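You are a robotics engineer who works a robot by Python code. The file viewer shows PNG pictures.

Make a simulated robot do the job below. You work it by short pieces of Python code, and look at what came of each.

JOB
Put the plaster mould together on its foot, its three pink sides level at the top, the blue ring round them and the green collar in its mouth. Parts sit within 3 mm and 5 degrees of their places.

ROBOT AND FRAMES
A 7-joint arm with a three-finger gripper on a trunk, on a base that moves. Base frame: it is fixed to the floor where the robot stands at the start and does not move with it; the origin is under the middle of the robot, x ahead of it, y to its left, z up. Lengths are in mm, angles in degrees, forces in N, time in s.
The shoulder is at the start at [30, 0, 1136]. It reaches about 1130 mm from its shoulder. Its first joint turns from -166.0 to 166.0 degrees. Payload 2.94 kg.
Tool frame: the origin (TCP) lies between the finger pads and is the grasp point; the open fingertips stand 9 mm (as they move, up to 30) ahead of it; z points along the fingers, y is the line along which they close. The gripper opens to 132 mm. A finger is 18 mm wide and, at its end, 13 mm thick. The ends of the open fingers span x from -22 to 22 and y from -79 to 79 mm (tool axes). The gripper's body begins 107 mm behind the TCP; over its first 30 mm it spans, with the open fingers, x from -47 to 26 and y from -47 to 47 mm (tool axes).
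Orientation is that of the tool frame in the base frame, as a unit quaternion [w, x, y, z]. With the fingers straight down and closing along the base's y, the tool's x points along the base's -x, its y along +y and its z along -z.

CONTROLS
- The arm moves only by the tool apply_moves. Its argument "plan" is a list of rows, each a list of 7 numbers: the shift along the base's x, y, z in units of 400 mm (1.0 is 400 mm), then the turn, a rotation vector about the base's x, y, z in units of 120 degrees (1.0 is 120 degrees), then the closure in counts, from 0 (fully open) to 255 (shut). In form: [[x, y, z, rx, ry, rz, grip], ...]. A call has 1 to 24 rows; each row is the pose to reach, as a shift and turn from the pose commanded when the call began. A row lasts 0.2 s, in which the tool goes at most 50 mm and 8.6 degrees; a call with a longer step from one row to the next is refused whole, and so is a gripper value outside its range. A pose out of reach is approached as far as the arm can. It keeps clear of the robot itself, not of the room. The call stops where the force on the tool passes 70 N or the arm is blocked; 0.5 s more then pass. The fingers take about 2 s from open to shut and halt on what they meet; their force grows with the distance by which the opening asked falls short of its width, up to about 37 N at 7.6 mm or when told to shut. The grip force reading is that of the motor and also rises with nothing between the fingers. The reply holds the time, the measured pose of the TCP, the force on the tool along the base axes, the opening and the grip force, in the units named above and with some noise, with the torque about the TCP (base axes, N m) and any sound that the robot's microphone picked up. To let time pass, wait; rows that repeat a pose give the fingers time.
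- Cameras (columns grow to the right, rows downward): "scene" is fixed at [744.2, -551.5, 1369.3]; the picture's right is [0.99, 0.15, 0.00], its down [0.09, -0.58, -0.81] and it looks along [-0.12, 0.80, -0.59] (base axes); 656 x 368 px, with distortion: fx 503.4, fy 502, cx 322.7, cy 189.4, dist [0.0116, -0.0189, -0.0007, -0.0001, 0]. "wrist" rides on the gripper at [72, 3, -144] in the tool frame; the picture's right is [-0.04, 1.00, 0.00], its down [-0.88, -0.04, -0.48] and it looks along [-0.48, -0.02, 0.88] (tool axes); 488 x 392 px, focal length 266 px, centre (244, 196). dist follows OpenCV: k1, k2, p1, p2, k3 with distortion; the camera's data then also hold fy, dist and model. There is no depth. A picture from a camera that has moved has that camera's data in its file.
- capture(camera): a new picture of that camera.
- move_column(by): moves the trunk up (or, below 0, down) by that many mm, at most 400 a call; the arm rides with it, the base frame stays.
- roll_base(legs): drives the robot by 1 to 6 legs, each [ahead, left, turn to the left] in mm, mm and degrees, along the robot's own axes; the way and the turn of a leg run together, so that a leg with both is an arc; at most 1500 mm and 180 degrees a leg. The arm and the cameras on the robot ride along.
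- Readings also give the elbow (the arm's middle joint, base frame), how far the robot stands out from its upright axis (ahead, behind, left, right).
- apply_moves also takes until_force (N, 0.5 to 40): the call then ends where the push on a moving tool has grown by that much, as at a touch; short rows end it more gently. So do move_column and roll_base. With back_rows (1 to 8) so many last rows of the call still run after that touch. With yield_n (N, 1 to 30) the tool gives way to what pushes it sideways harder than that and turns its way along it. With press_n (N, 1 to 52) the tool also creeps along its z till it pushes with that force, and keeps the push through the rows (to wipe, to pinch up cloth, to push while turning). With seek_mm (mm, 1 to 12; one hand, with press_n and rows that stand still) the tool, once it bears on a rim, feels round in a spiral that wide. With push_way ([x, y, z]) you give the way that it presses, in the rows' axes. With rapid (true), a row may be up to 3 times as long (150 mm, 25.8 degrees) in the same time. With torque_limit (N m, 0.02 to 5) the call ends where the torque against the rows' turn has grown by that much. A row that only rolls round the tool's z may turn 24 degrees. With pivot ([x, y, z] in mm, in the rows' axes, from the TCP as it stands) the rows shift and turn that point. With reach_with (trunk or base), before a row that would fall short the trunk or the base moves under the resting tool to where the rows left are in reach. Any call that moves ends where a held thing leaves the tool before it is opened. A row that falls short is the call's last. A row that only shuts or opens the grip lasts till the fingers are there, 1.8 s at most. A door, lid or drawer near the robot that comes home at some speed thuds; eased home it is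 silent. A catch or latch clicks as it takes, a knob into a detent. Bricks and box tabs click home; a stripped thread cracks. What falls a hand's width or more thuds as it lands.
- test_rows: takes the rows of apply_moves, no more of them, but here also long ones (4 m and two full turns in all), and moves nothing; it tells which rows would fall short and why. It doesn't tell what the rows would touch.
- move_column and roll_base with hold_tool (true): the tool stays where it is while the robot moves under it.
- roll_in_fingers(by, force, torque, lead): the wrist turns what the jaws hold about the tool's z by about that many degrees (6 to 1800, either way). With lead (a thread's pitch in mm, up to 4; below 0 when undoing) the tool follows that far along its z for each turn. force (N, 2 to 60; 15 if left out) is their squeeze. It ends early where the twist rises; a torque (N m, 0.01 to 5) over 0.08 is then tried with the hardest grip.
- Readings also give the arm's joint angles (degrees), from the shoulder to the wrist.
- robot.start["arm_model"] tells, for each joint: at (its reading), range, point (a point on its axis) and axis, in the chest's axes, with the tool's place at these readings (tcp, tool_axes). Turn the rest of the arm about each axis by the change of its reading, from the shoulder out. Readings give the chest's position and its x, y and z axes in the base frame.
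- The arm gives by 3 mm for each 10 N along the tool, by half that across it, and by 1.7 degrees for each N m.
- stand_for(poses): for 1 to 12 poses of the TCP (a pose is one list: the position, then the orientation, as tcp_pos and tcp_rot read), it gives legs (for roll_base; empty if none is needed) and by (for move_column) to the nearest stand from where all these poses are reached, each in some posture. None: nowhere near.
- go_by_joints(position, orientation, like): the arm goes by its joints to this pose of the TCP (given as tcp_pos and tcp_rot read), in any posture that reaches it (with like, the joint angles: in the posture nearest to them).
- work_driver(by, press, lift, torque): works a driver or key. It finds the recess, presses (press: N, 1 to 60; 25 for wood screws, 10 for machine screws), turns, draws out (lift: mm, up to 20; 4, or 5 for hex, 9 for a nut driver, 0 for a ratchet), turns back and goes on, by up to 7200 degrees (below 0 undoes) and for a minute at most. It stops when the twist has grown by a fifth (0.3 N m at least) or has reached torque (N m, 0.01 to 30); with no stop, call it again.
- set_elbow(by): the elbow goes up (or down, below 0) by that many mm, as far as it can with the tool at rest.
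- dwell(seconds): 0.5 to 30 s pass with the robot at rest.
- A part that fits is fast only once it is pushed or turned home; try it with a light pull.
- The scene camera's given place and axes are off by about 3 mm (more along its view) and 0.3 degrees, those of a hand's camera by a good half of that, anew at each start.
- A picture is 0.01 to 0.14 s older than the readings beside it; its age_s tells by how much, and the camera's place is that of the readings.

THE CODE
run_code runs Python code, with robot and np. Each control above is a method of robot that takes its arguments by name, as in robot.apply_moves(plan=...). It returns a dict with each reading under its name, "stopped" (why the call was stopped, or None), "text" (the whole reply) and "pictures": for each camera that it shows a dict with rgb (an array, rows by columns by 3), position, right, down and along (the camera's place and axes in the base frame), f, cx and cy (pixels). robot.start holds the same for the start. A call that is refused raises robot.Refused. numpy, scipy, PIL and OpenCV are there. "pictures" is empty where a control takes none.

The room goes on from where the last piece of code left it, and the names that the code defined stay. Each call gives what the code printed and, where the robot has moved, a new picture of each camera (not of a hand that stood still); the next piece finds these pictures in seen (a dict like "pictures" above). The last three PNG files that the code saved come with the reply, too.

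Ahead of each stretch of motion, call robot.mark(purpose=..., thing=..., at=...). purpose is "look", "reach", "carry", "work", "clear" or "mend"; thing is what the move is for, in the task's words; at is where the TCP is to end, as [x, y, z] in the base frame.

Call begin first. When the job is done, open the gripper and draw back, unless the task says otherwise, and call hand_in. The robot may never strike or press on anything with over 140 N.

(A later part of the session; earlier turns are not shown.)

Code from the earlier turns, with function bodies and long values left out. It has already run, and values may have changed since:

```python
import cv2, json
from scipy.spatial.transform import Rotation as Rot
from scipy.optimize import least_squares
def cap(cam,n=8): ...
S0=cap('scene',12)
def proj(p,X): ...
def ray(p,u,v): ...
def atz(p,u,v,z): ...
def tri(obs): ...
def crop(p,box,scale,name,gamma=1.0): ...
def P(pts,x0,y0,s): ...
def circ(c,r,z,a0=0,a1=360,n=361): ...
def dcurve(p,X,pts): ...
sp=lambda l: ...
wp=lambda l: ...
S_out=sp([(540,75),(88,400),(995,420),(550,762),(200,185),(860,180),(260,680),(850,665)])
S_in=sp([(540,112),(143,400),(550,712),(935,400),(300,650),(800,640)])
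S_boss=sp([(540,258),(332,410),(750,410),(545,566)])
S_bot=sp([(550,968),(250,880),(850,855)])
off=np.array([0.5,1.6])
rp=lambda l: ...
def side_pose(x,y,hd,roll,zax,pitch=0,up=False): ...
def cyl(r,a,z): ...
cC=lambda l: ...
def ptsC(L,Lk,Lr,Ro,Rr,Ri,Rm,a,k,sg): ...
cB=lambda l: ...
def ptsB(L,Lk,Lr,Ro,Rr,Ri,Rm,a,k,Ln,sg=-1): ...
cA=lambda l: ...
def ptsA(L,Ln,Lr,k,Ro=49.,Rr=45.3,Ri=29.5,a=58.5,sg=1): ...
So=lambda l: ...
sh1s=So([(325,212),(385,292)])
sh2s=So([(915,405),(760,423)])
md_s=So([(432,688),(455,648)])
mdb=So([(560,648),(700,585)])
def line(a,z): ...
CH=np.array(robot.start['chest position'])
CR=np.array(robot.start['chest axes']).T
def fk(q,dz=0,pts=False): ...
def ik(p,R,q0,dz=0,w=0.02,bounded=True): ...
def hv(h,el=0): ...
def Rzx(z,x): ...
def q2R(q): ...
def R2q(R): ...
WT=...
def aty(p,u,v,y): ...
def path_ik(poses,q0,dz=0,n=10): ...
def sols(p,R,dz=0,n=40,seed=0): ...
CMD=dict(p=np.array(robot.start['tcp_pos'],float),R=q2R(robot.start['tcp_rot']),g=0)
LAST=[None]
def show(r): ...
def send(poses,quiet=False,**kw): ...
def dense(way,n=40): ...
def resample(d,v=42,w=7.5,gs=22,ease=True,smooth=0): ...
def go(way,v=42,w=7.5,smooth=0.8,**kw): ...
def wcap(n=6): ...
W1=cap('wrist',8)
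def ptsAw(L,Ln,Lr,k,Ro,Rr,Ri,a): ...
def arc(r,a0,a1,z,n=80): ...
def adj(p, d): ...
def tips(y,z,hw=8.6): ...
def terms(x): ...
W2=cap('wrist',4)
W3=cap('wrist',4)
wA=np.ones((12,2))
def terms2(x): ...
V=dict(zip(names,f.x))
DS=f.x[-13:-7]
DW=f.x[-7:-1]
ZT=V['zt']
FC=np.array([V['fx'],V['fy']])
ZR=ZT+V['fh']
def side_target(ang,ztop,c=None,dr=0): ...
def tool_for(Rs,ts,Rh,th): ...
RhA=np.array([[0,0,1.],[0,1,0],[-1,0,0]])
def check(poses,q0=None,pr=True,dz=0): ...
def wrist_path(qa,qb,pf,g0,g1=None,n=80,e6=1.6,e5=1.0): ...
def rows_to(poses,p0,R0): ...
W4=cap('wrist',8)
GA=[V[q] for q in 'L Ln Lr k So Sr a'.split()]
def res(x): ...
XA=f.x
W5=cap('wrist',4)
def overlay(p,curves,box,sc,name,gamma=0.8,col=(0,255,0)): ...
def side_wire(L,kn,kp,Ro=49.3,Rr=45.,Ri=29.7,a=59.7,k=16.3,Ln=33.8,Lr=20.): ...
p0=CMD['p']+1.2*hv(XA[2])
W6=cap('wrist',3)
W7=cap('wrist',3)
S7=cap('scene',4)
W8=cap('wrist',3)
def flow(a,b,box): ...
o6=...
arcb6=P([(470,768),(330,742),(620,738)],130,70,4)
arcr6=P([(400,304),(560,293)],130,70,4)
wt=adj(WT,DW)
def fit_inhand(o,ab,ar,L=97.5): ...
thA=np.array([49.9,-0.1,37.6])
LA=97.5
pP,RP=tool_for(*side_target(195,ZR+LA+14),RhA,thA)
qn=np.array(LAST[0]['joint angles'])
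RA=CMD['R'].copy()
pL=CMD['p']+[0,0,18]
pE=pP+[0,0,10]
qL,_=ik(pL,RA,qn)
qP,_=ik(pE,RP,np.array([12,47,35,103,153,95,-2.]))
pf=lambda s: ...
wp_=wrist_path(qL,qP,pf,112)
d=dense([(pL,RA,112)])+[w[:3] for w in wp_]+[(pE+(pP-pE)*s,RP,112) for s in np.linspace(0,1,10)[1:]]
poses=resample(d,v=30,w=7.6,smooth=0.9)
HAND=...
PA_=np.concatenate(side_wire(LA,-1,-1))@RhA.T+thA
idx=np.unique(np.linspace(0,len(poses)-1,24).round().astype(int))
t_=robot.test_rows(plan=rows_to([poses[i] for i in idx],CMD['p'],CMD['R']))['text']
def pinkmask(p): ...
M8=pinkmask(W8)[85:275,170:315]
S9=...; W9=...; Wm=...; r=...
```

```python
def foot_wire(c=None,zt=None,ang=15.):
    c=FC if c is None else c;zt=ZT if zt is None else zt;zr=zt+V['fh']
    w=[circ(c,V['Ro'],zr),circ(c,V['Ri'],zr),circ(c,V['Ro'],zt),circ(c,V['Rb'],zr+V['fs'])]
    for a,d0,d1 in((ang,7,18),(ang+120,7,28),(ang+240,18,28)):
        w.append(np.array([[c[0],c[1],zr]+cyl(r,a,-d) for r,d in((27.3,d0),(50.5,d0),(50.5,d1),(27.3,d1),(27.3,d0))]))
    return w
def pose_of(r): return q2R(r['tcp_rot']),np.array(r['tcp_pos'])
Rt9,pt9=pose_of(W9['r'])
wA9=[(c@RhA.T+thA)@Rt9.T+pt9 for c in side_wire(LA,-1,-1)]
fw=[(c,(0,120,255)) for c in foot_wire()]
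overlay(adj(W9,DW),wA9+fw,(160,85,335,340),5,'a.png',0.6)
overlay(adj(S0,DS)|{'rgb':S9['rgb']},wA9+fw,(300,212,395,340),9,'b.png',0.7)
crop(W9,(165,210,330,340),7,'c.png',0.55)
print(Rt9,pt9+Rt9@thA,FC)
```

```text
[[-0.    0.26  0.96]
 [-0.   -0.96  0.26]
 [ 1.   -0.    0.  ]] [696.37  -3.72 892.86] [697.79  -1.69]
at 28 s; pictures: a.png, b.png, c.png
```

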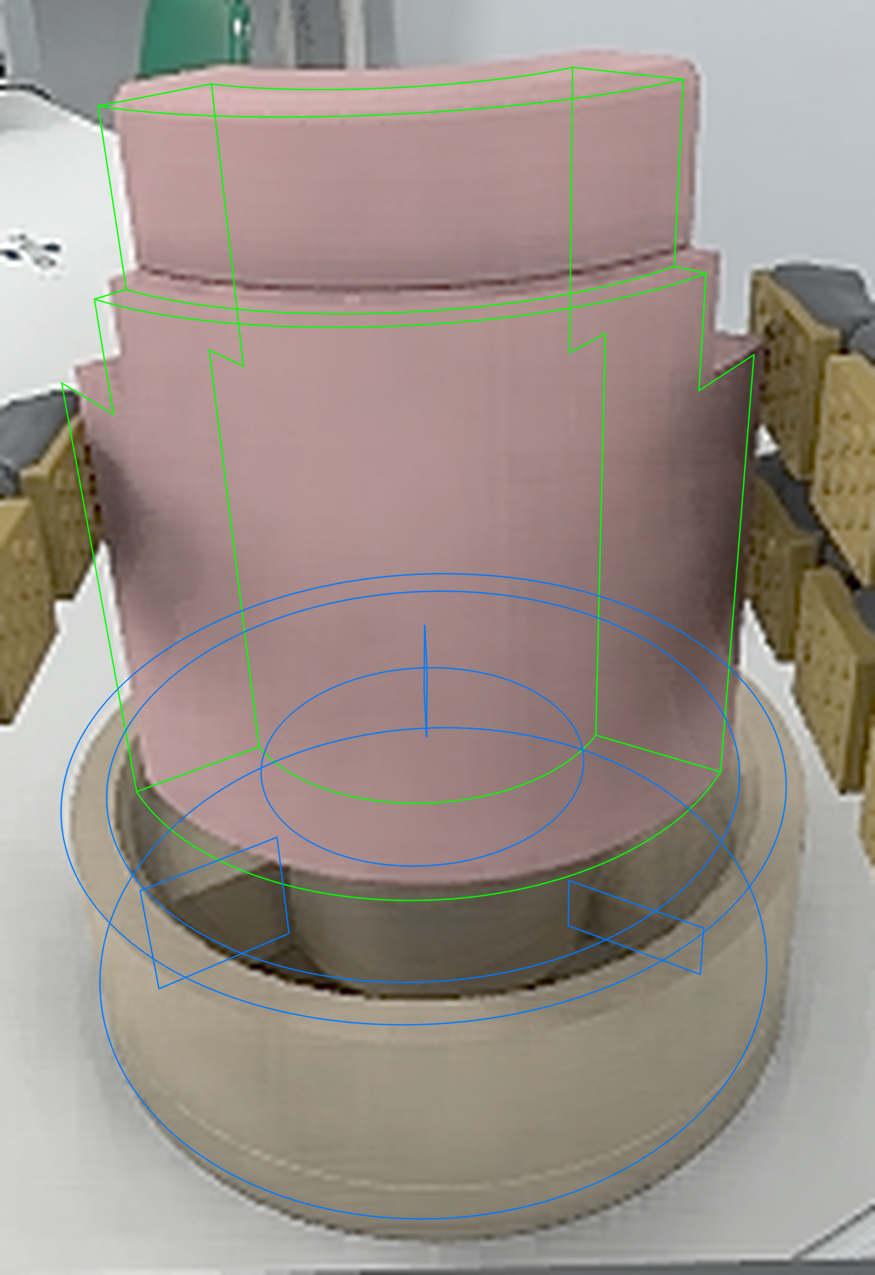

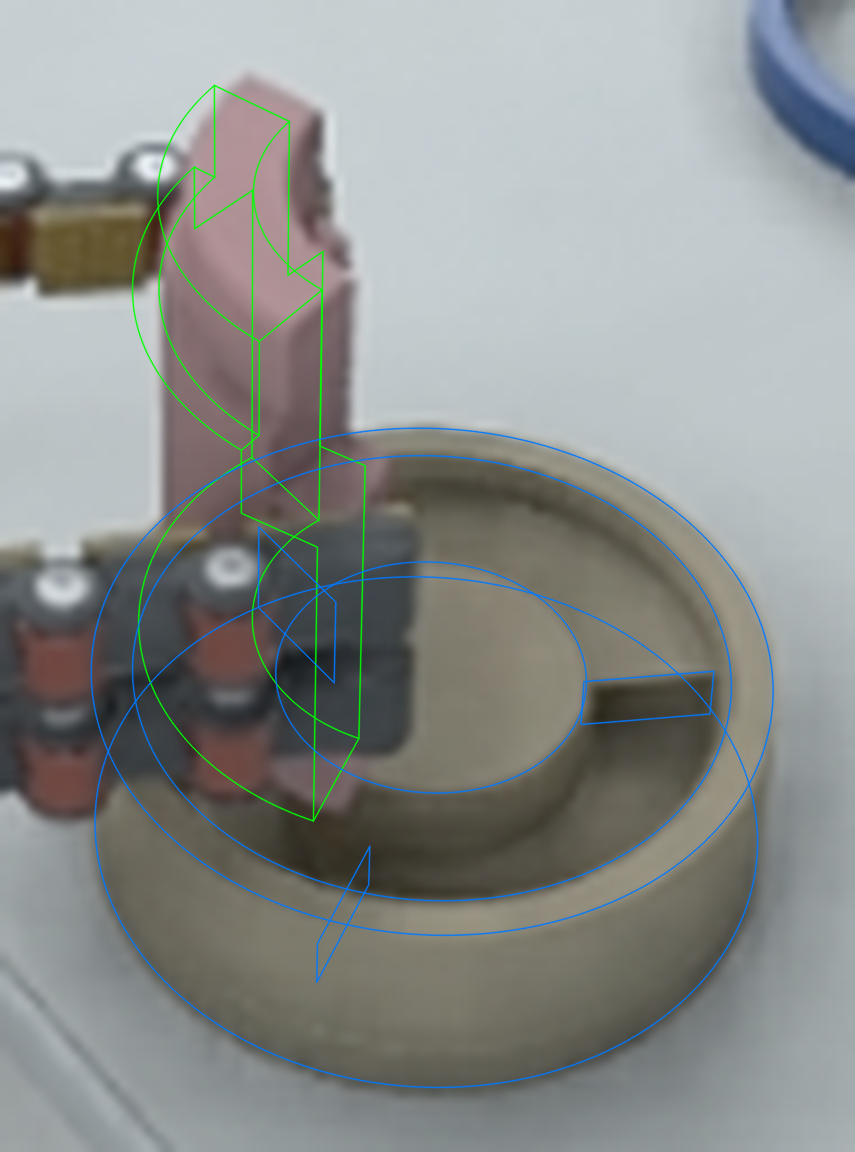

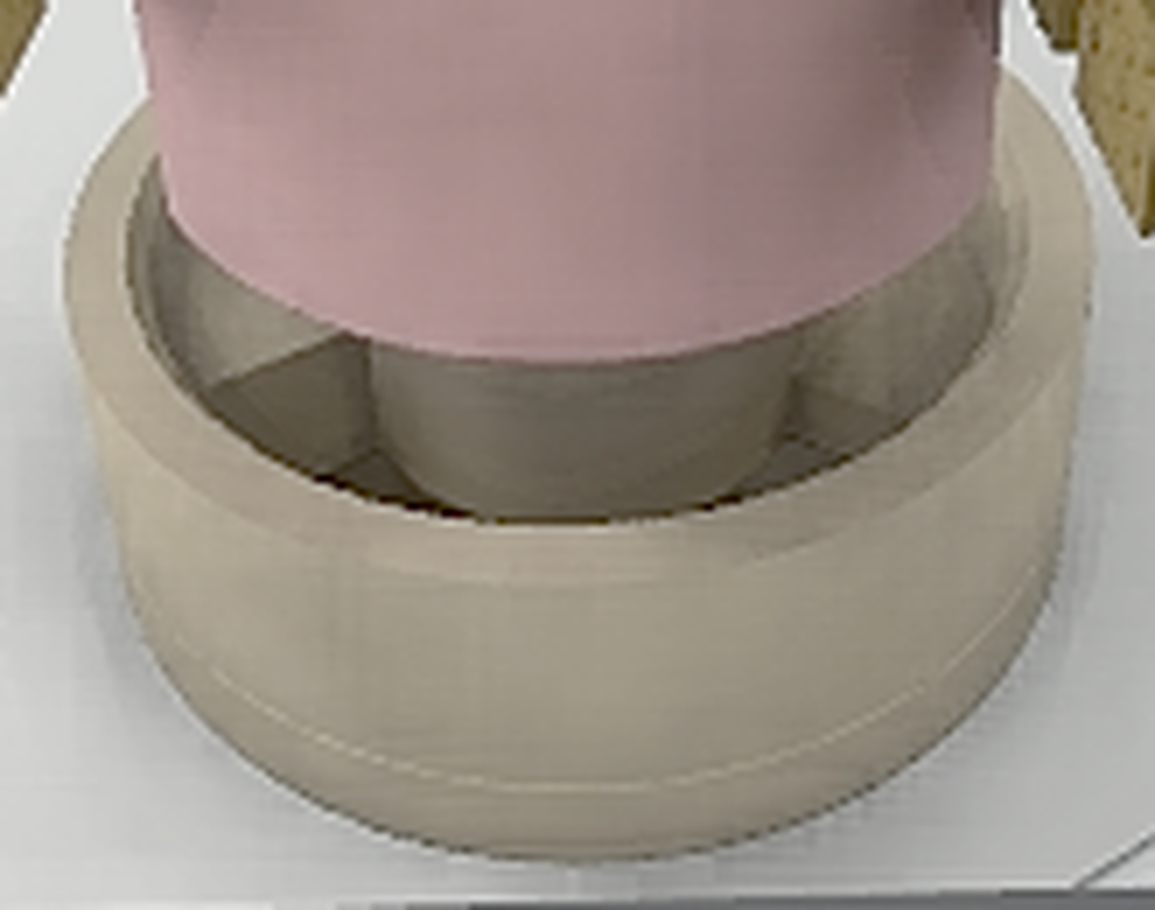

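```python
def camM(p): 
    M=np.stack([p['right'],p['down'],p['along']],1);U,_,Vt=np.linalg.svd(M);return U@Vt
MT=camM(WT)
def tool_from_cam(p):
    R=camM(p)@MT.T;return R,np.array(p['position'])-R@WT['position']
for nm,W in (('W1',W1),('W2',W2),('W3',W3),('W4',W4),('W5',W5),('W7',W7),('Wm',Wm),('W9',W9)):
    R,p=tool_from_cam(W);R2,p2=pose_of(W['r']);print(nm,p-p2,np.degrees(Rot.from_matrix(R@R2.T).as_rotvec()))
for i in range(3):
    p=robot.capture(camera='wrist')['pictures']['wrist'];print(p['position'],p['along'],tool_from_cam(p)[1])
for box in((178,92,215,160),(270,90,308,150),(200,240,300,268)): print(flow(W8,W9,box))
print(Rt9.round(4).tolist(), W9['r']['tcp_rot'])
```

```text
W1 [-0.13  0.59  0.29] [-0.1  -0.05 -0.19]
W2 [-0.98  0.25 -1.19] [-0.08  0.33 -0.19]
W3 [-0.1  -1.82  0.79] [-0.03  0.26 -0.19]
W4 [0.25 1.39 1.33] [ 0.09  0.12 -0.  ]
W5 [-0.61 -0.7   0.76] [ 0.11 -0.02  0.04]
W7 [-1.2  -1.18  1.91] [ 0.13  0.11 -0.02]
Wm [1.44 0.27 1.06] [ 0.1  -0.02 -0.06]
W9 [ 2.05 -1.11  1.32] [ 0.    0.17 -0.12]
[523.4 -55.3 916.8] [ 0.84  0.25 -0.47] [662.25 -14.81 844.22]
[523.4 -55.3 916.8] [ 0.84  0.25 -0.47] [662.25 -14.81 844.22]
[523.4 -55.3 916.8] [ 0.84  0.25 -0.47] [662.25 -14.81 844.22]
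(array([ 3.92, 10.44], dtype=float32), 0.507)
(array([-5.83,  1.31], dtype=float32), 0.693)
Traceback (most recent call last):
  File "code35", line 11, in <module>
    for box in((178,92,215,160),(270,90,308,150),(200,240,300,268)): print(flow(W8,W9,box))
                                                                           ~~~~^^^^^^^^^^^
  File "code32", line 7, in flow
    w=np.eye(2,3,dtype=np.float32);cc,w=cv2.findTransformECC(A_,B_,w,cv2.MOTION_TRANSLATION);return w[:,2],round(cc,3)
                                        ~~~~~~~~~~~~~~~~~~~~^^^^^^^^^^^^^^^^^^^^^^^^^^^^^^^^
cv2.error: OpenCV(4.12.0) /io/opencv/modules/video/src/ecc.cpp:589: error: (-7:Iterations do not converge) The algorithm stopped before its convergence. The correlation is going to be minimized. Images may be uncorrelated or non-overlapped in function 'findTransformECC'
at 28 s; pictures: none, as the robot has not moved
```

```python
for nm,W in (('W1',W1),('W2',W2),('W3',W3),('W4',W4),('W5',W5),('W6',W6),('W7',W7),('Wm',Wm),('W9',W9)):
    r=W['r'];R2,p2=pose_of(r)
    if 'wrist' in r['pictures']:
        R,p=tool_from_cam(r['pictures']['wrist']);print(nm,'same reply',p-p2,np.degrees(Rot.from_matrix(R@R2.T).as_rotvec()),'cap-reply',W['position']-r['pictures']['wrist']['position'])
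    else: print(nm,list(r['pictures']))
    q=np.array(r['joint angles']);CH_,CR_=CH.copy(),CR.copy();CH=np.array(r['chest position']);CR=np.array(r['chest axes']).T
    print('    fk-tcp',fk(q)[0]-p2,'chest',r['chest position'],r['chest axes'][2]);CH,CR=CH_,CR_
print(seen['wrist']['position'],W9['position'],W8['position'],W7['position'])
print(robot.capture(camera='wrist').keys())
```

```text
W1 []
    fk-tcp [-3.31  0.05  3.8 ] chest [3.9, 3.3, 1135.5] [0.0039, 0.0034, 1.0]
W2 []
    fk-tcp [-2.96 -1.1   3.06] chest [4.3, 3.6, 1135.5] [0.0043, 0.0037, 1.0]
W3 []
    fk-tcp [-3.13 -1.1   3.31] chest [4.2, 3.4, 1135.4] [0.0043, 0.0036, 1.0]
W4 []
    fk-tcp [-1.9  -0.12  3.44] chest [4.0, 4.5, 1135.2] [0.004, 0.0039, 1.0]
W5 []
    fk-tcp [-3.14 -0.55  3.23] chest [4.1, 4.3, 1135.3] [0.0041, 0.0037, 1.0]
W6 []
    fk-tcp [-1.62 -1.27  2.23] chest [4.9, 4.1, 1135.8] [0.0037, 0.0034, 1.0]
W7 []
    fk-tcp [-4.57 -1.43  4.49] chest [4.0, 3.2, 1135.9] [0.0043, 0.0037, 1.0]
Wm []
    fk-tcp [-2.71 -0.61  1.89] chest [5.1, 2.2, 1134.4] [0.005, 0.0013, 1.0]
W9 []
    fk-tcp [-1.32 -0.76  3.79] chest [6.2, -0.1, 1135.5] [0.0051, 0.0001, 1.0]
[523.4 -55.3 916.8] [523.4 -55.3 916.8] [485.5 259.7 921.7] [485.7 259.7 921.7]
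dict_keys(['stopped', 'text', 'taken', 'pictures'])
at 28 s; pictures: none, as the robot has not moved
```

```python
crop(S9,(305,214,365,310),11,'a.png',0.8)
crop(W9,(165,215,250,300),12,'b.png',0.5)
crop(W9,(245,215,330,300),12,'c.png',0.5)
```

```text
at 28 s; pictures: a.png, b.png, c.png
```

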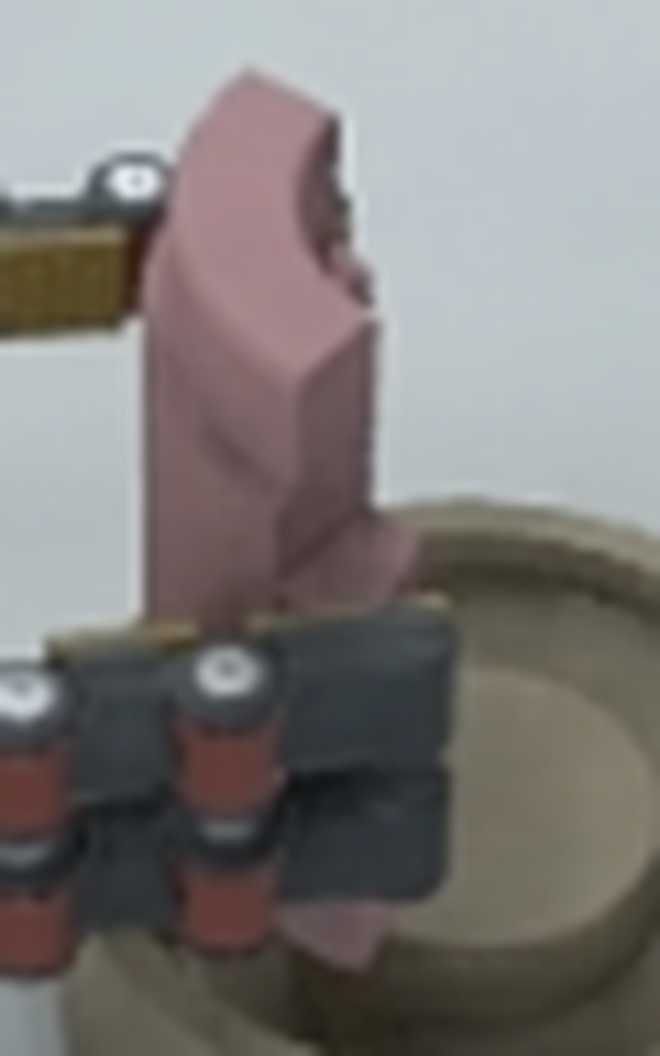

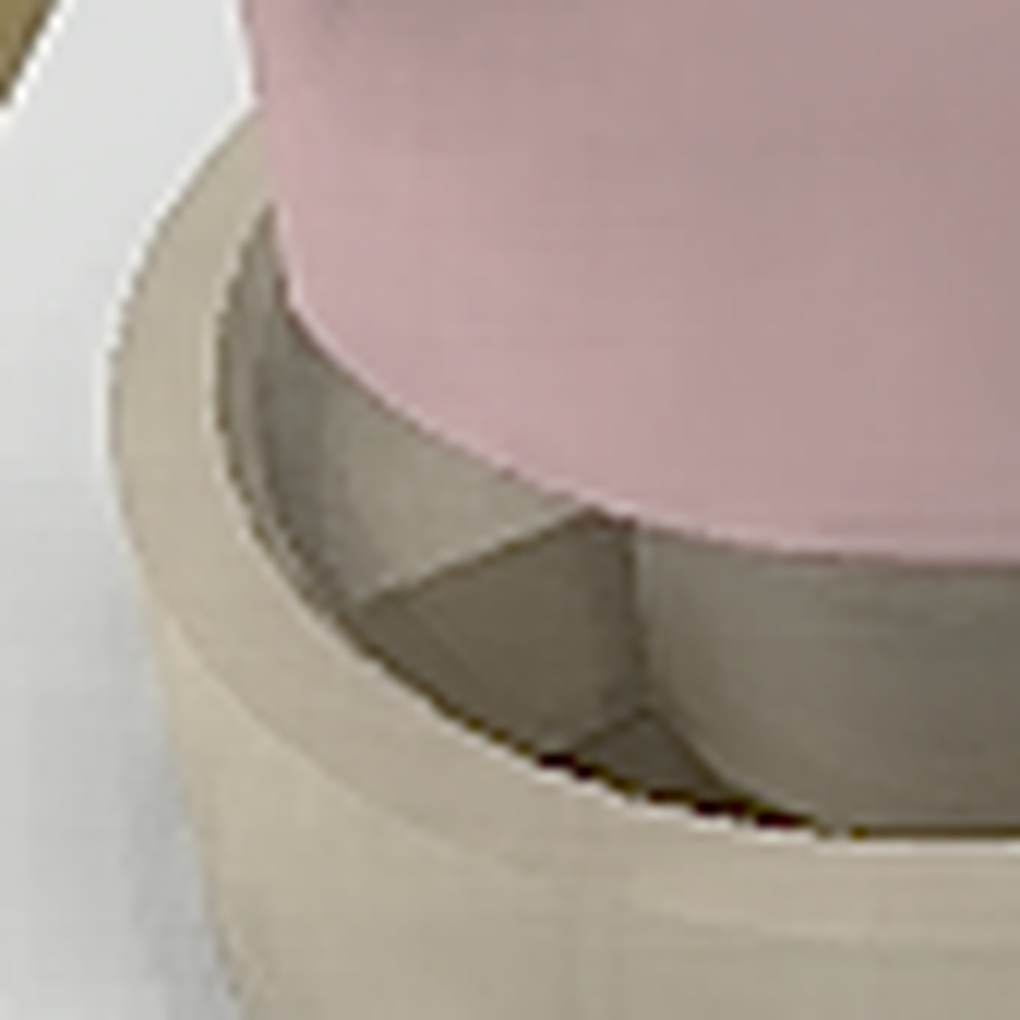

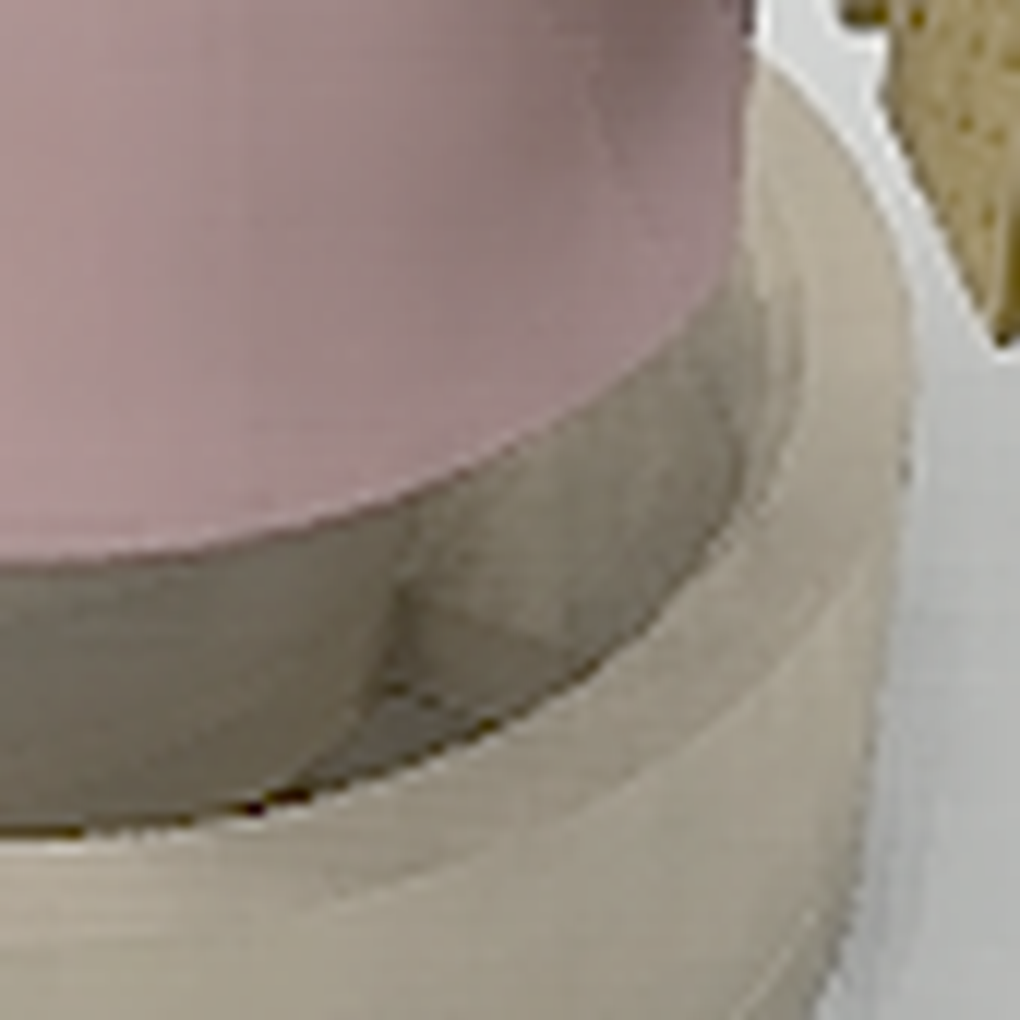

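```python
bL=lambda l:P(l,165,215,12);bR=lambda l:P(l,245,215,12)
F9=dict(o=np.vstack([bL([(110,400),(180,190),(250,108),(330,785),(640,905),(900,942)]),bR([(915,360),(850,155),(700,735),(400,885)])]),
 i=np.vstack([bL([(215,380),(265,545),(440,715),(700,815),(950,840)]),bR([(200,828),(450,745),(640,640),(802,350)])]),
 b=P([(575,862),(300,790),(880,770)],165,210,7),
 s1=bL([(365,603),(590,512)]),s1b=bL([(570,745),(640,712)]),s2=bR([(430,612),(555,645)]),s2b=bR([(400,690),(450,712)]),bb=np.vstack([bL([(655,712),(730,785)]),bR([(375,695),(300,772)])]))
oS9=P([(248,66),(338,118),(378,320),(297,385),(362,972)],305,214,11);sil9=P([(143,350),(143,450),(146,600)],305,214,11)
def cam_at(R,p,wt):
    q=dict(wt);q.update(position=R@wt['position']+p,right=R@wt['right'],down=R@wt['down'],along=R@wt['along']);return q
s=adj(S0,DS);wt=adj(WT,DW)
def lineF(c,a,z): return np.array([[c[0]+r*np.cos(np.radians(a)),c[1]+r*np.sin(np.radians(a)),z] for r in (10,70)])
def res(x,pr=False):
    R=Rot.from_rotvec(np.radians(x[3:6])).as_matrix()@Rt9;p=pt9+x[:3];w=cam_at(R,p,wt)
    ang,d1,d2,d3,Ro,Ri,fh,fx,fy,Rb=x[6:];c=(fx,fy);zr=ZT+fh
    tf=lambda X:(X@RhA.T+thA)@R.T+p
    _,Ln,Lr,k,So,Sr,a=GA
    T=[dcurve(w,circ(c,Ro,zr),F9['o']),dcurve(w,circ(c,Ri,zr),F9['i']),dcurve(w,circ(c,Ro,ZT),F9['b']),
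       dcurve(w,lineF(c,ang+120,zr-d1),F9['s1']),dcurve(w,lineF(c,ang+120,zr-d3),F9['s1b']),dcurve(w,lineF(c,ang+240,zr-d2),F9['s2']),dcurve(w,lineF(c,ang+240,zr-d3),F9['s2b']),dcurve(w,circ(c,Rb,zr-d3),F9['bb']),
       (proj(s,tf(np.array([cyl(Sr-.5,-(a-k),0),cyl(30,-(a-k),0),cyl(30,a-k,0),cyl(Sr-.5,a-k,0),cyl(So,a,-LA)])))-oS9).ravel(),
       dcurve(s,circ(c,Ro,zr),S_out),dcurve(s,circ(c,Ri,zr),S_in),dcurve(s,circ(c,Rb,zr-2),S_boss),dcurve(s,circ(c,Ro,ZT),S_bot),
       dcurve(s,lineF(c,ang+120,zr-d1),sh1s-off),dcurve(s,lineF(c,ang,zr-d1),sh2s-off),dcurve(s,lineF(c,ang+240,zr-d2),md_s-off),dcurve(s,circ(c,Rb,zr-d2),mdb-off),
       x[:3]/10,x[3:6]/0.6]
    if pr:
        for t in T: print(t)
        print('axis top',tf(np.zeros(3)),'bottom',tf(np.array([0,0,-LA])),'heading',np.degrees(np.arctan2(*(R@RhA)[[1,0],0]))%360)
    return np.concatenate(T)
f=least_squares(res,[0]*6+[15,7,18,28,59.3,52.1,39.1,FC[0],FC[1],27.1],loss='soft_l1',f_scale=0.6);print(f.x);res(f.x,True)
J=f.jac;print(np.sqrt(np.diag(np.linalg.inv(J.T@J)))*0.4);X9=f.x
```

```text
[  4.2    1.92   1.12   0.04   0.08  -0.15  15.13   8.14  18.33  27.39  59.48  52.33  38.88 697.68  -1.52  27.51]
[ 0.32 -0.06  0.01 -0.44  0.4   0.22 -0.09 -0.16 -0.19 -0.16]
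[-0.04  0.22 -0.01 -0.04  0.11 -0.36  0.38 -0.33 -0.13]
[-0.41  0.22  1.09]
[0.14 0.08]
[-0.02 -0.22]
[-0.63  0.23]
[ 0.26 -0.02]
[-0.39 -0.46  0.17 -0.09]
[ 0.02  0.4  -0.48 -0.54 -0.32  0.2   0.69 -0.36  0.45 -0.2 ]
[-0.3   0.34 -0.01 -0.51  0.21 -0.37 -0.24  0.6 ]
[-0.23  0.37 -0.14  0.3  -0.4   0.41]
[ 0.23  0.33 -0.17  0.15]
[-0.86 -0.59  0.5 ]
[-1.29  0.  ]
[ 0.27 -0.17]
[0.14 0.26]
[0.4  0.65]
[0.42 0.19 0.11]
[ 0.06  0.14 -0.24]
axis top [700.67  -1.92 893.94] bottom [700.65  -1.71 796.44] heading 195.22087473018485
[0.28 0.52 0.57 0.14 0.18 0.24 0.36 0.34 0.45 0.32 0.16 0.15 0.46 0.21 0.46 0.21]
at 28 s; pictures: none, as the robot has not moved
```

```python
FC=np.array([697.7,-1.5]);V.update(Ro=59.5,Ri=52.3,fh=38.9,Rb=27.5);ZR=ZT+V['fh']
p0=CMD['p']+[-3.3,0.2,0]
print(CMD['p'])
r=send([(p0+[0,0,-3],RP,112),(p0+[0,0,-9],RP,112),(p0+[0,0,-13],RP,112),(p0+[0,0,-13],RP,112)])
W10=cap('wrist',6);W10['r']=r;S10=cap('scene',6)
from scipy.ndimage import map_coordinates, gaussian_filter
def edge_pts(img,cam,X,T,rad=3.0,minc=4.,gam=0.6):
    # X points on a model curve, T their tangents; returns matched image points, normals, weights
    im=255*(np.maximum(img,0)/255.)**gam
    uv=proj(cam,X);t=proj(cam,X+T*0.2)-uv;t/=np.linalg.norm(t,axis=1)[:,None];n=np.stack([-t[:,1],t[:,0]],1)
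    ss=np.arange(-rad-1,rad+1.01,0.25);prof=0
    for dt in(-1,0,1):
        q=uv[:,None,:]+n[:,None,:]*ss[None,:,None]+t[:,None,:]*dt
        prof=prof+np.stack([map_coordinates(im[...,c],[q[...,1]-.5,q[...,0]-.5],order=1,mode='nearest') for c in range(3)],-1)/3
    g=np.linalg.norm(prof[:,4:]-prof[:,:-4],axis=2);sg=ss[2:-2]
    gw=g*np.exp(-0.5*(sg/(rad*0.9))**2);i=gw.argmax(1);out=[]
    for j,k in enumerate(i):
        lo,hi=max(k-3,0),min(k+4,len(sg));w=np.maximum(g[j,lo:hi]-0.5*g[j,lo:hi].max(),0)
        out.append((w*sg[lo:hi]).sum()/max(w.sum(),1e-9))
    d=np.array(out);st=g[np.arange(len(i)),i]
    ok=(st>minc)&(np.abs(d)<rad)&(uv[:,0]>3)&(uv[:,1]>3)&(uv[:,0]<img.shape[1]-3)&(uv[:,1]<img.shape[0]-3)
    return uv+n*d[:,None],n,ok*np.minimum(1,st/15)
def samp(C,step=3.):
    C=np.array(C);s_=np.concatenate([[0],np.cumsum(np.linalg.norm(np.diff(C,axis=0),axis=1))]);n=max(2,int(s_[-1]/step))
    u=(np.arange(n)+.5)/n*s_[-1];f_=lambda u:np.stack([np.interp(u,s_,C[:,k]) for k in range(3)],1)
    T=f_(u+.2)-f_(u-.2);return f_(u),T/np.linalg.norm(T,axis=1)[:,None]
def edge_fit(model,x0,prior,rads=(4,2.5,1.8,1.5),pr=True):
    # model(x) -> list of (img, cam, X, T)
    x=np.array(x0,float);x00=x.copy()
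    for rad in rads:
        M=[edge_pts(im,cam,X,T,rad) for im,cam,X,T in model(x)]
        def res(x):
            return np.concatenate([((proj(cam,X)-m[0])*m[1]).sum(1)*m[2] for (im,cam,X,T),m in zip(model(x),M)]+[(x-x00)/np.array(prior)])
        f=least_squares(res,x,loss='cauchy',f_scale=0.5);x=f.x
    if pr: print('fit',x,'med res',np.median(np.abs(f.fun)).round(2),'n',sum((m[2]>0).sum() for m in M))
    return x
def rel_A(W,S,x0=None):
    Rt_,pt_=pose_of(W['r']);_,Ln,Lr,k,So,Sr,a=GA
    fc=[samp(circ(FC,V['Ro'],ZR,100,140)),samp(circ(FC,V['Ro'],ZR,255,290)),samp(circ(FC,V['Ri'],ZR,110,280)),samp(circ(FC,V['Ro'],ZT,130,260))]
    pc=[samp([cyl(Sr-.5,-(a-k),0),cyl(30,-(a-k),0)]),samp(arc(30,-(a-k),a-k,0)),samp([cyl(30,a-k,0),cyl(Sr-.5,a-k,0)]),samp([cyl(So,-15,-22),cyl(So,-15,-70)]),samp([cyl(30,a-k,0),cyl(30,a-k,-30)]),samp(arc(Sr,-(a-k),-20,-0.5))]
    def model(x):
        R=Rot.from_rotvec(np.radians(x[3:6])).as_matrix()@Rt_;p=pt_+x[:3];w=cam_at(R,p,wt)
        return [(W['f32'],w,X,T) for X,T in fc]+[(S['f32'],s,(X@RhA.T+thA)@R.T+p,T@RhA.T@R.T) for X,T in pc]
    x=edge_fit(model,X9[:6] if x0 is None else x0,[5,5,5,.2,.2,.2])
    R=Rot.from_rotvec(np.radians(x[3:6])).as_matrix()@Rt_;p=pt_+x[:3]
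    b=(np.array([0,0,-LA])@RhA.T+thA)@R.T+p;print('bottom axis - foot',b-[FC[0],FC[1],ZR],'heading',np.degrees(np.arctan2(*(R@RhA)[[1,0],0]))%360,'up',(R@RhA)[:,2])
    wa=[(c@RhA.T+thA)@R.T+p for c in side_wire(LA,-1,-1)];fw=[(c,(0,120,255)) for c in foot_wire()]
    overlay(cam_at(R,p,wt)|{'rgb':W['rgb']},wa+fw,(160,190,335,340),6,'a.png',0.6)
    overlay(s|{'rgb':S['rgb']},wa+fw,(300,212,395,340),8,'b.png',0.7)
    return x
rel_A(W9,S9);x10=rel_A(W10,S10)
```

```text
[661.5  -11.52 843.43]
t 29.3 pos [657.6, -13.0, 830.9] rot [-0.095, 0.702, 0.094, 0.7] F [0.3, -0.1, -1.8] T [0.01, 0.03, 0.01] w 85.8 gf 36.7 q [12.8, 43.1, 49.1, 93.5, 151.7, 95.3, -2.7] stopped None
    joints allow a turn about the tool's z of [170.0, -170.0]
fit [ 4.29  2.31  0.91  0.01 -0.23 -0.12] med res 0.18 n 175
bottom axis - foot [ 3.29  0.18 14.77] heading 195.2432586726914 up [-0.01 -0.    1.  ]
fit [ 4.13  2.74  0.57  0.02 -0.35 -0.13] med res 0.18 n 174
bottom axis - foot [0.43 1.27 2.35] heading 195.22171786897007 up [-0. -0.  1.]
at 29 s; pictures: scene, wrist, a.png, b.png
```

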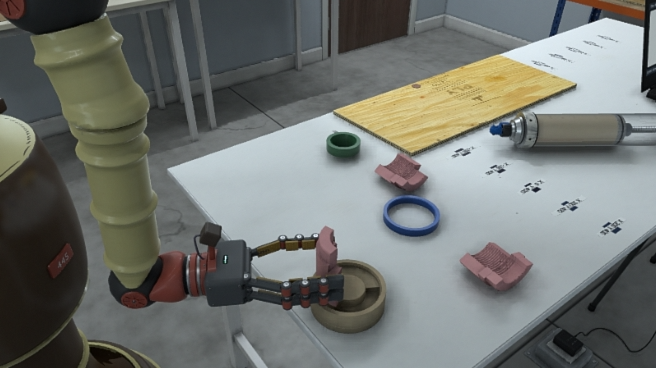

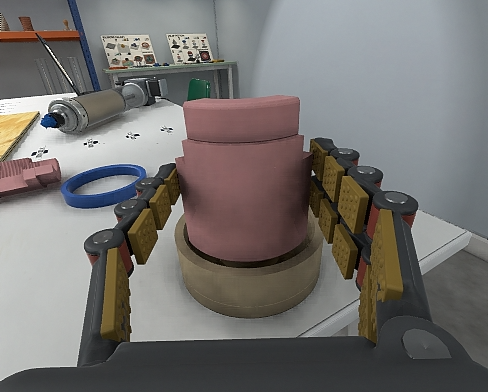

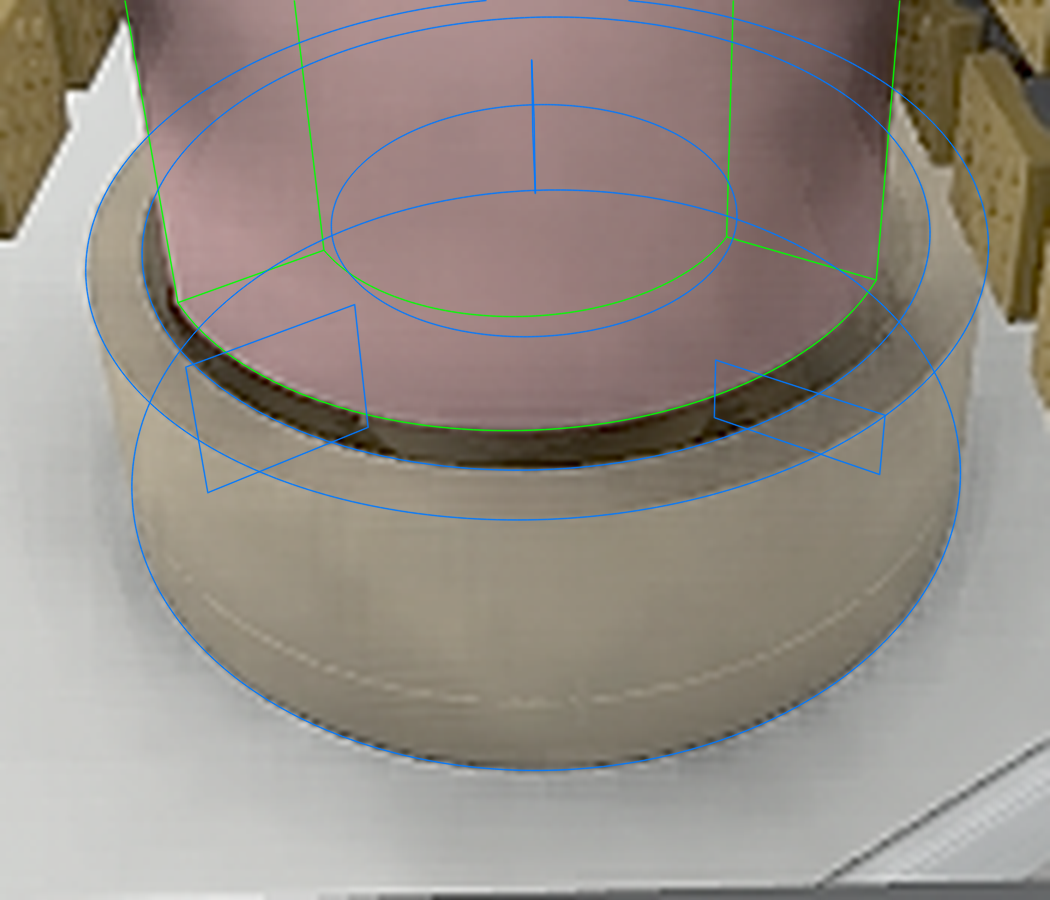

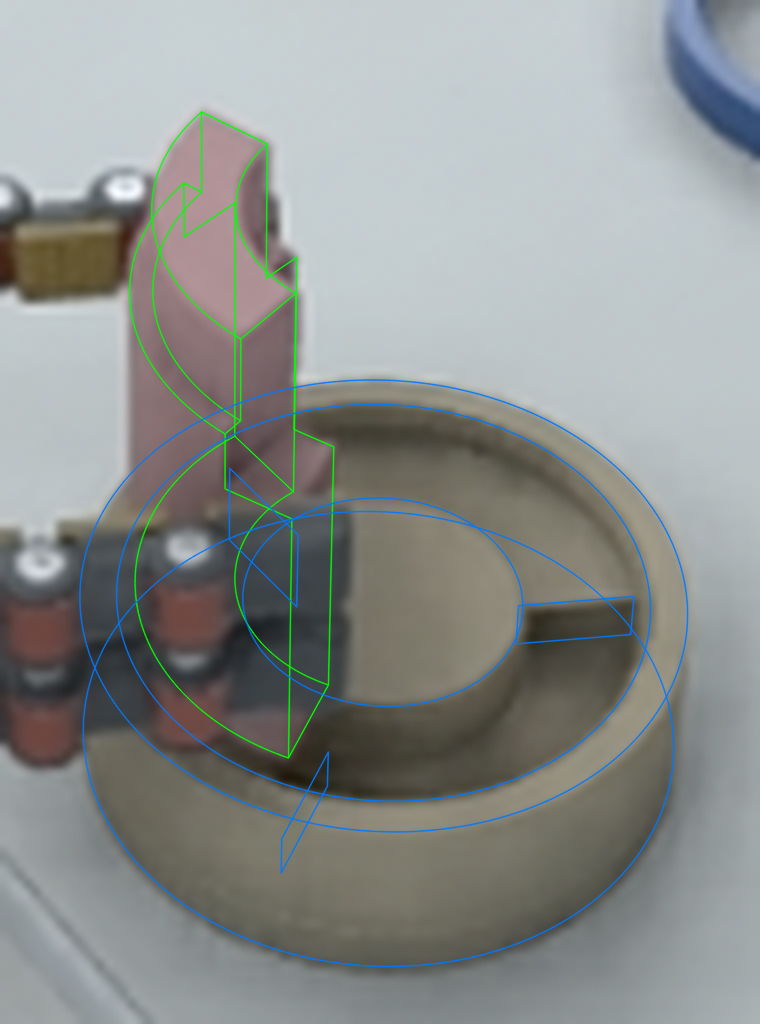

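```python
p0=CMD['p']+[-0.7,-1.3,0]
r=send([(p0+[0,0,-z],RP,112) for z in (1,4,7,10,13,16,19,22,25,27,29,31,33)],until_force=4)
W11=cap('wrist',6);W11['r']=r;S11=cap('scene',6)
x11=rel_A(W11,S11,x10)
```

```text
t 31.0 pos [658.4, -13.8, 821.8] rot [-0.095, 0.701, 0.094, 0.7] F [-0.4, -0.6, 0.0] T [0.05, -0.01, -0.01] w 85.8 gf 36.9 q [12.9, 44.5, 49.2, 92.2, 151.7, 95.5, -2.8] stopped stopped in row 6: the force on the tool changed by as much as was asked; the commanded pose now lies on the row's line, as far along as the tool got
    joints allow a turn about the tool's z of [170.0, -170.0]
    stopped in row 6 the force on the tool changed by as much as was asked; the commanded pose now lies on the row's line, as far along as the tool got
fit [ 4.26  2.67  0.79  0.02 -0.31 -0.11] med res 0.2 n 170
bottom axis - foot [ 1.39  0.43 -6.5 ] heading 195.2527905679254 up [-0. -0.  1.]
at 31 s; pictures: scene, wrist, a.png, b.png
```

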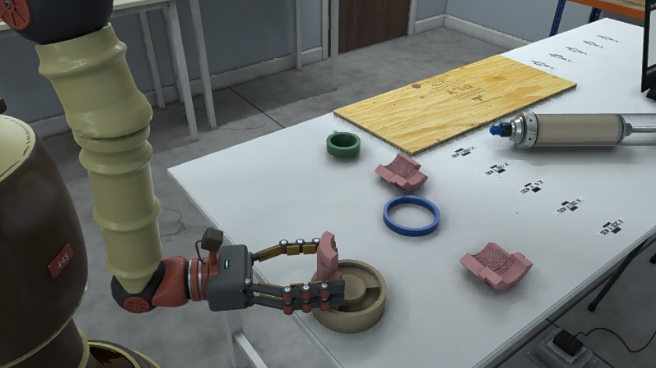

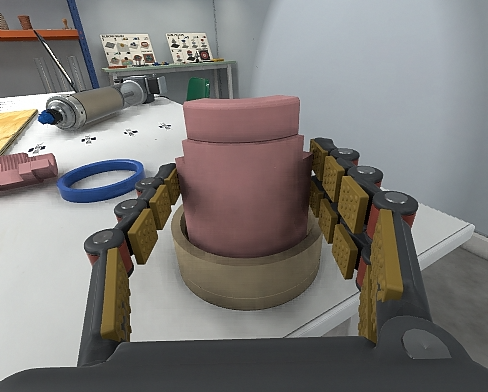

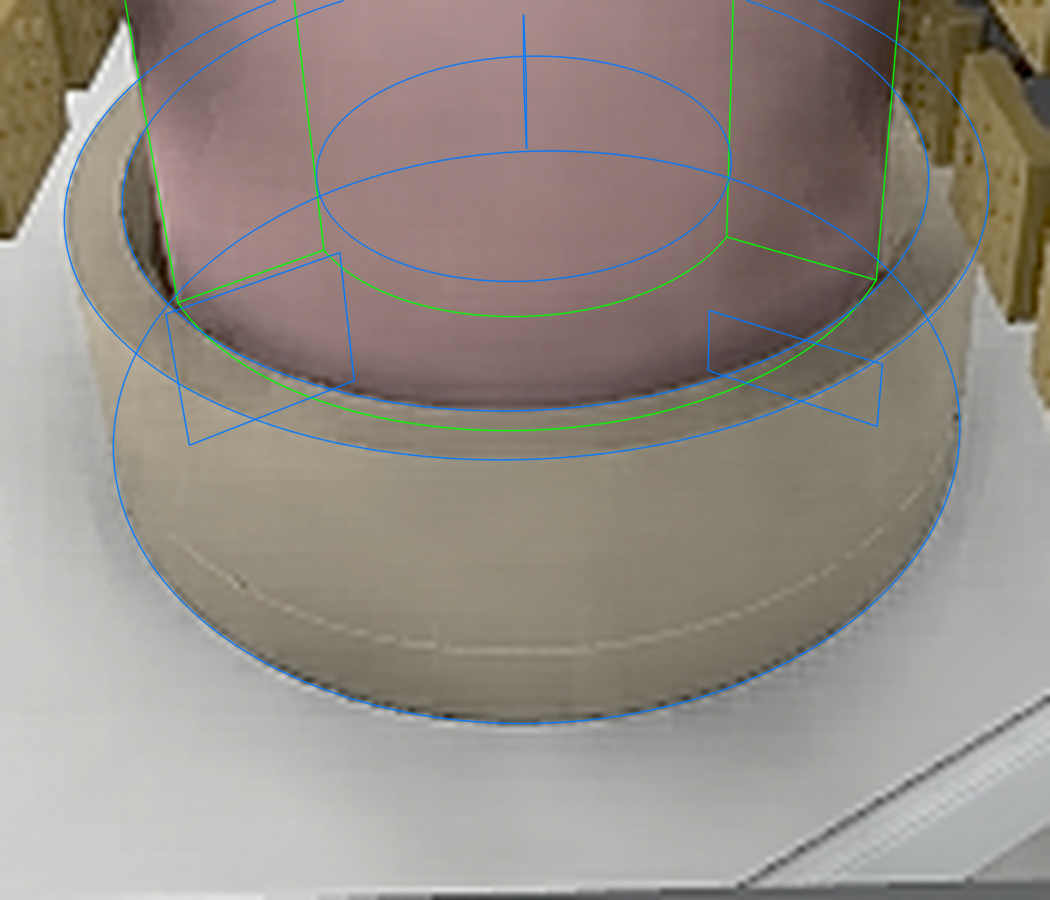

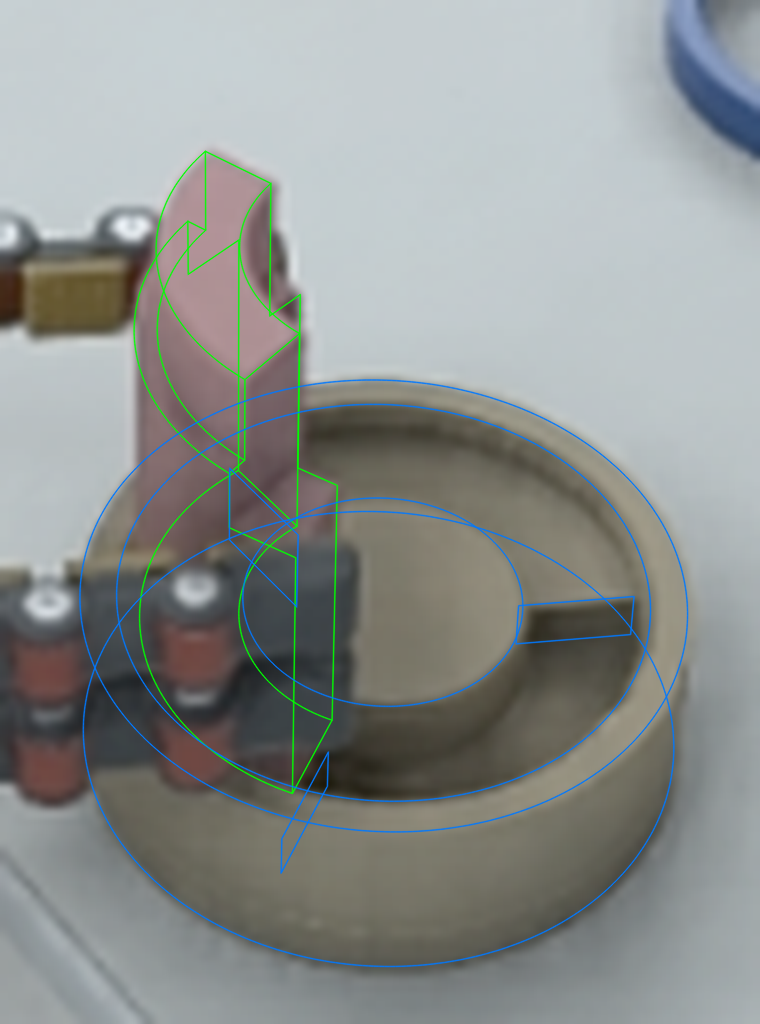

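```python
p0=CMD['p']+[-2.4,-0.8,0]
r=send([(p0+[0,0,1.0],RP,112),(p0+[0,0,1.0],RP,112)]+[(p0+[0,0,-z],RP,112) for z in (2,5,8,11,14,17,19,21,23,25)],until_force=4)
W12=cap('wrist',6);W12['r']=r;S12=cap('scene',6)
x12=rel_A(W12,S12,x11)
```

```text
t 33.9 pos [655.9, -14.5, 801.1] rot [-0.09, 0.701, 0.09, 0.701] F [0.4, 1.1, -0.6] T [-0.04, -0.07, 0.02] w 85.8 gf 36.9 q [12.8, 47.2, 49.7, 90.0, 152.2, 96.4, -3.3] stopped stopped in row 12: the force on the tool changed by as much as was asked; the commanded pose now lies on the row's line, as far along as the tool got
    joints allow a turn about the tool's z of [170.0, -170.0]
    stopped in row 12 the force on the tool changed by as much as was asked; the commanded pose now lies on the row's line, as far along as the tool got
fit [ 5.06  2.98  2.08  0.15 -0.38 -0.11] med res 0.16 n 154
bottom axis - foot [ -0.05  -0.37 -25.8 ] heading 194.52656290615545 up [-0.01 -0.    1.  ]
at 34 s; pictures: scene, wrist, a.png, b.png
```

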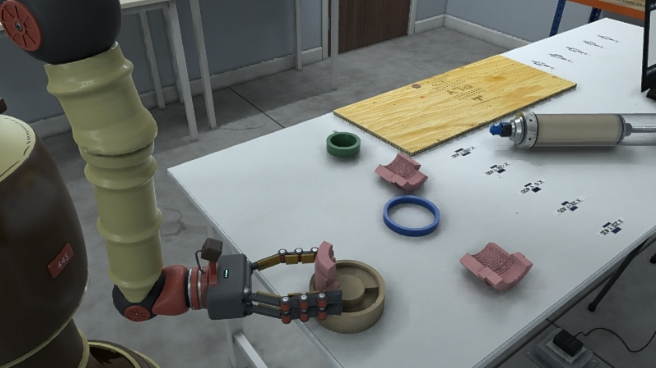

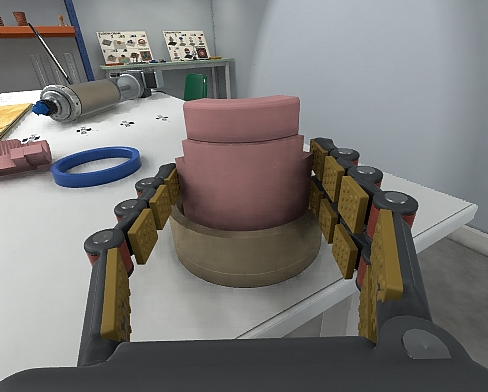

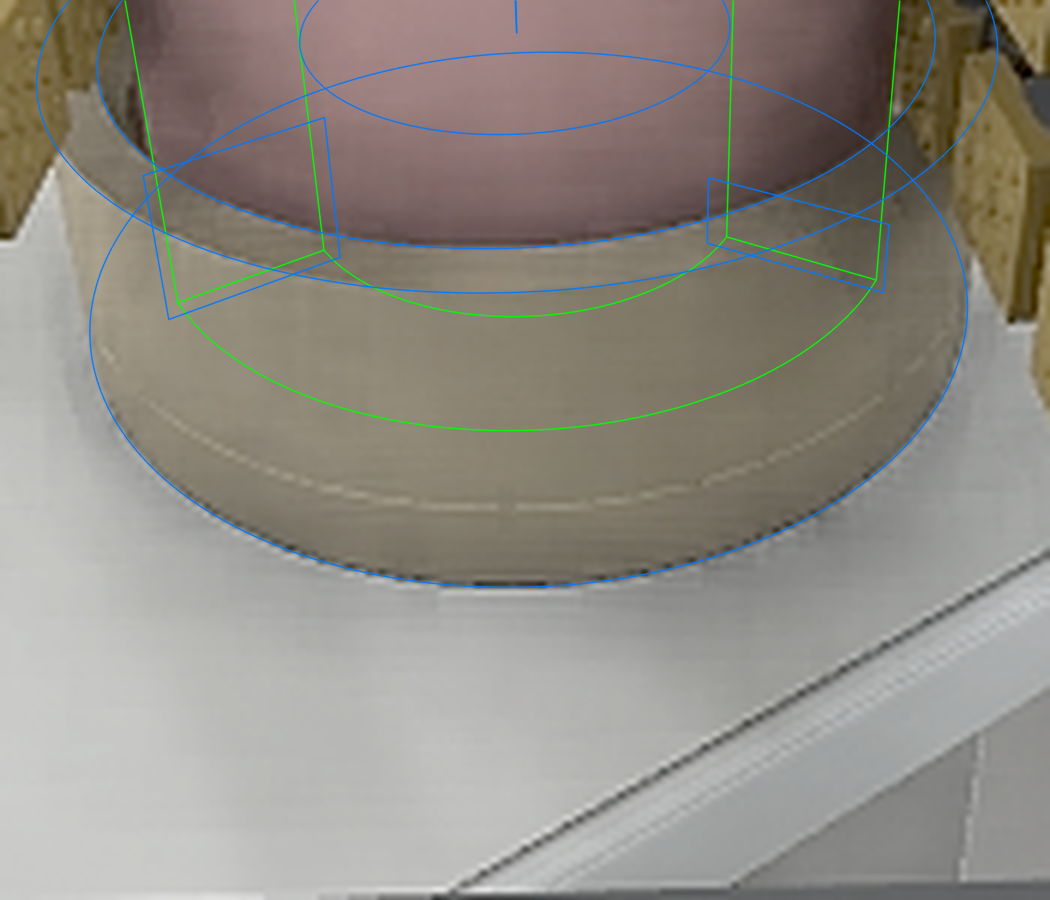

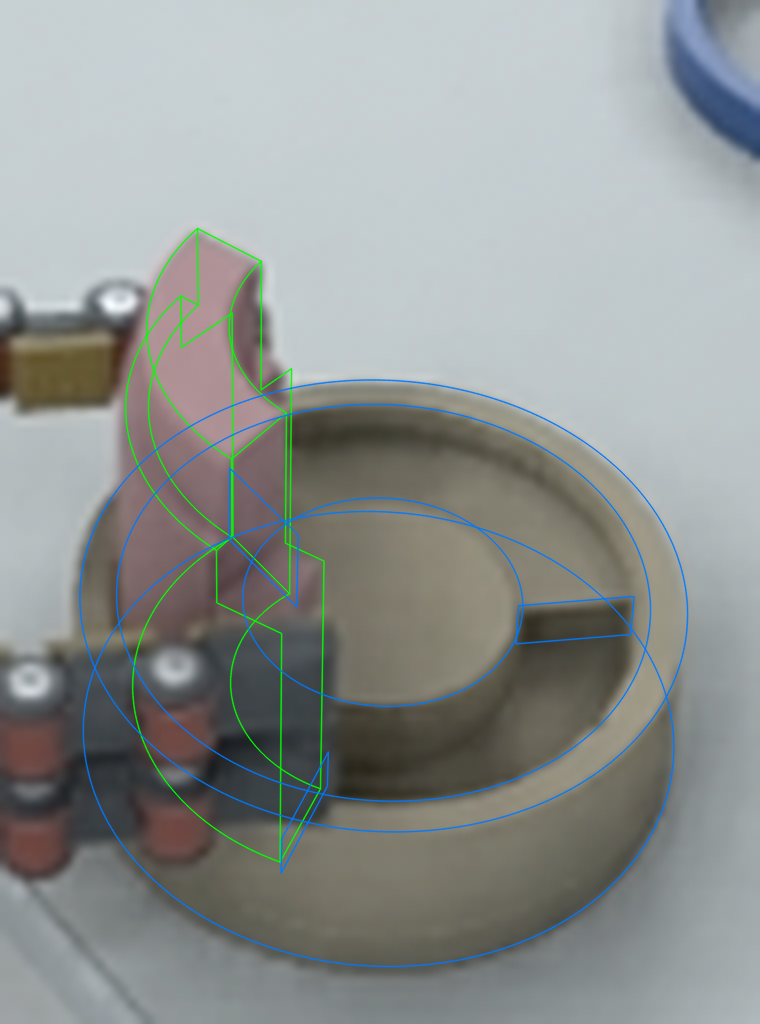

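```python
p0=CMD['p'].copy();R0=CMD['R'].copy();bk=-hv(15)
robot.mark(purpose='clear',thing='long pink side',at=[float(v) for v in p0+bk*55+[0,0,22]])
r=send([(p0+[0,0,0.5],R0,60),(p0+bk*6+[0,0,3],R0,50),(p0+bk*28+[0,0,9],R0,50),(p0+bk*55+[0,0,22],R0,50)])
W13=cap('wrist',6);W13['r']=r;S13=cap('scene',8)
crop(S13,(300,225,395,340),9,'a.png',0.7);crop(W13,(170,70,320,300),4,'b.png',0.7)
crop(Wm,(255,245,340,330),12,'c.png',0.9)
```

```text
t 35.8 pos [604.3, -29.6, 822.5] rot [-0.09, 0.703, 0.09, 0.7] F [-0.7, 0.0, -0.5] T [-0.01, -0.01, -0.02] w 105.6 gf 0.2 q [17.5, 42.4, 52.9, 96.4, 147.2, 100.0, -6.4] stopped None
    joints allow a turn about the tool's z of [180.0, -170.0]
at 36 s; pictures: scene, wrist, a.png, b.png, c.png
```

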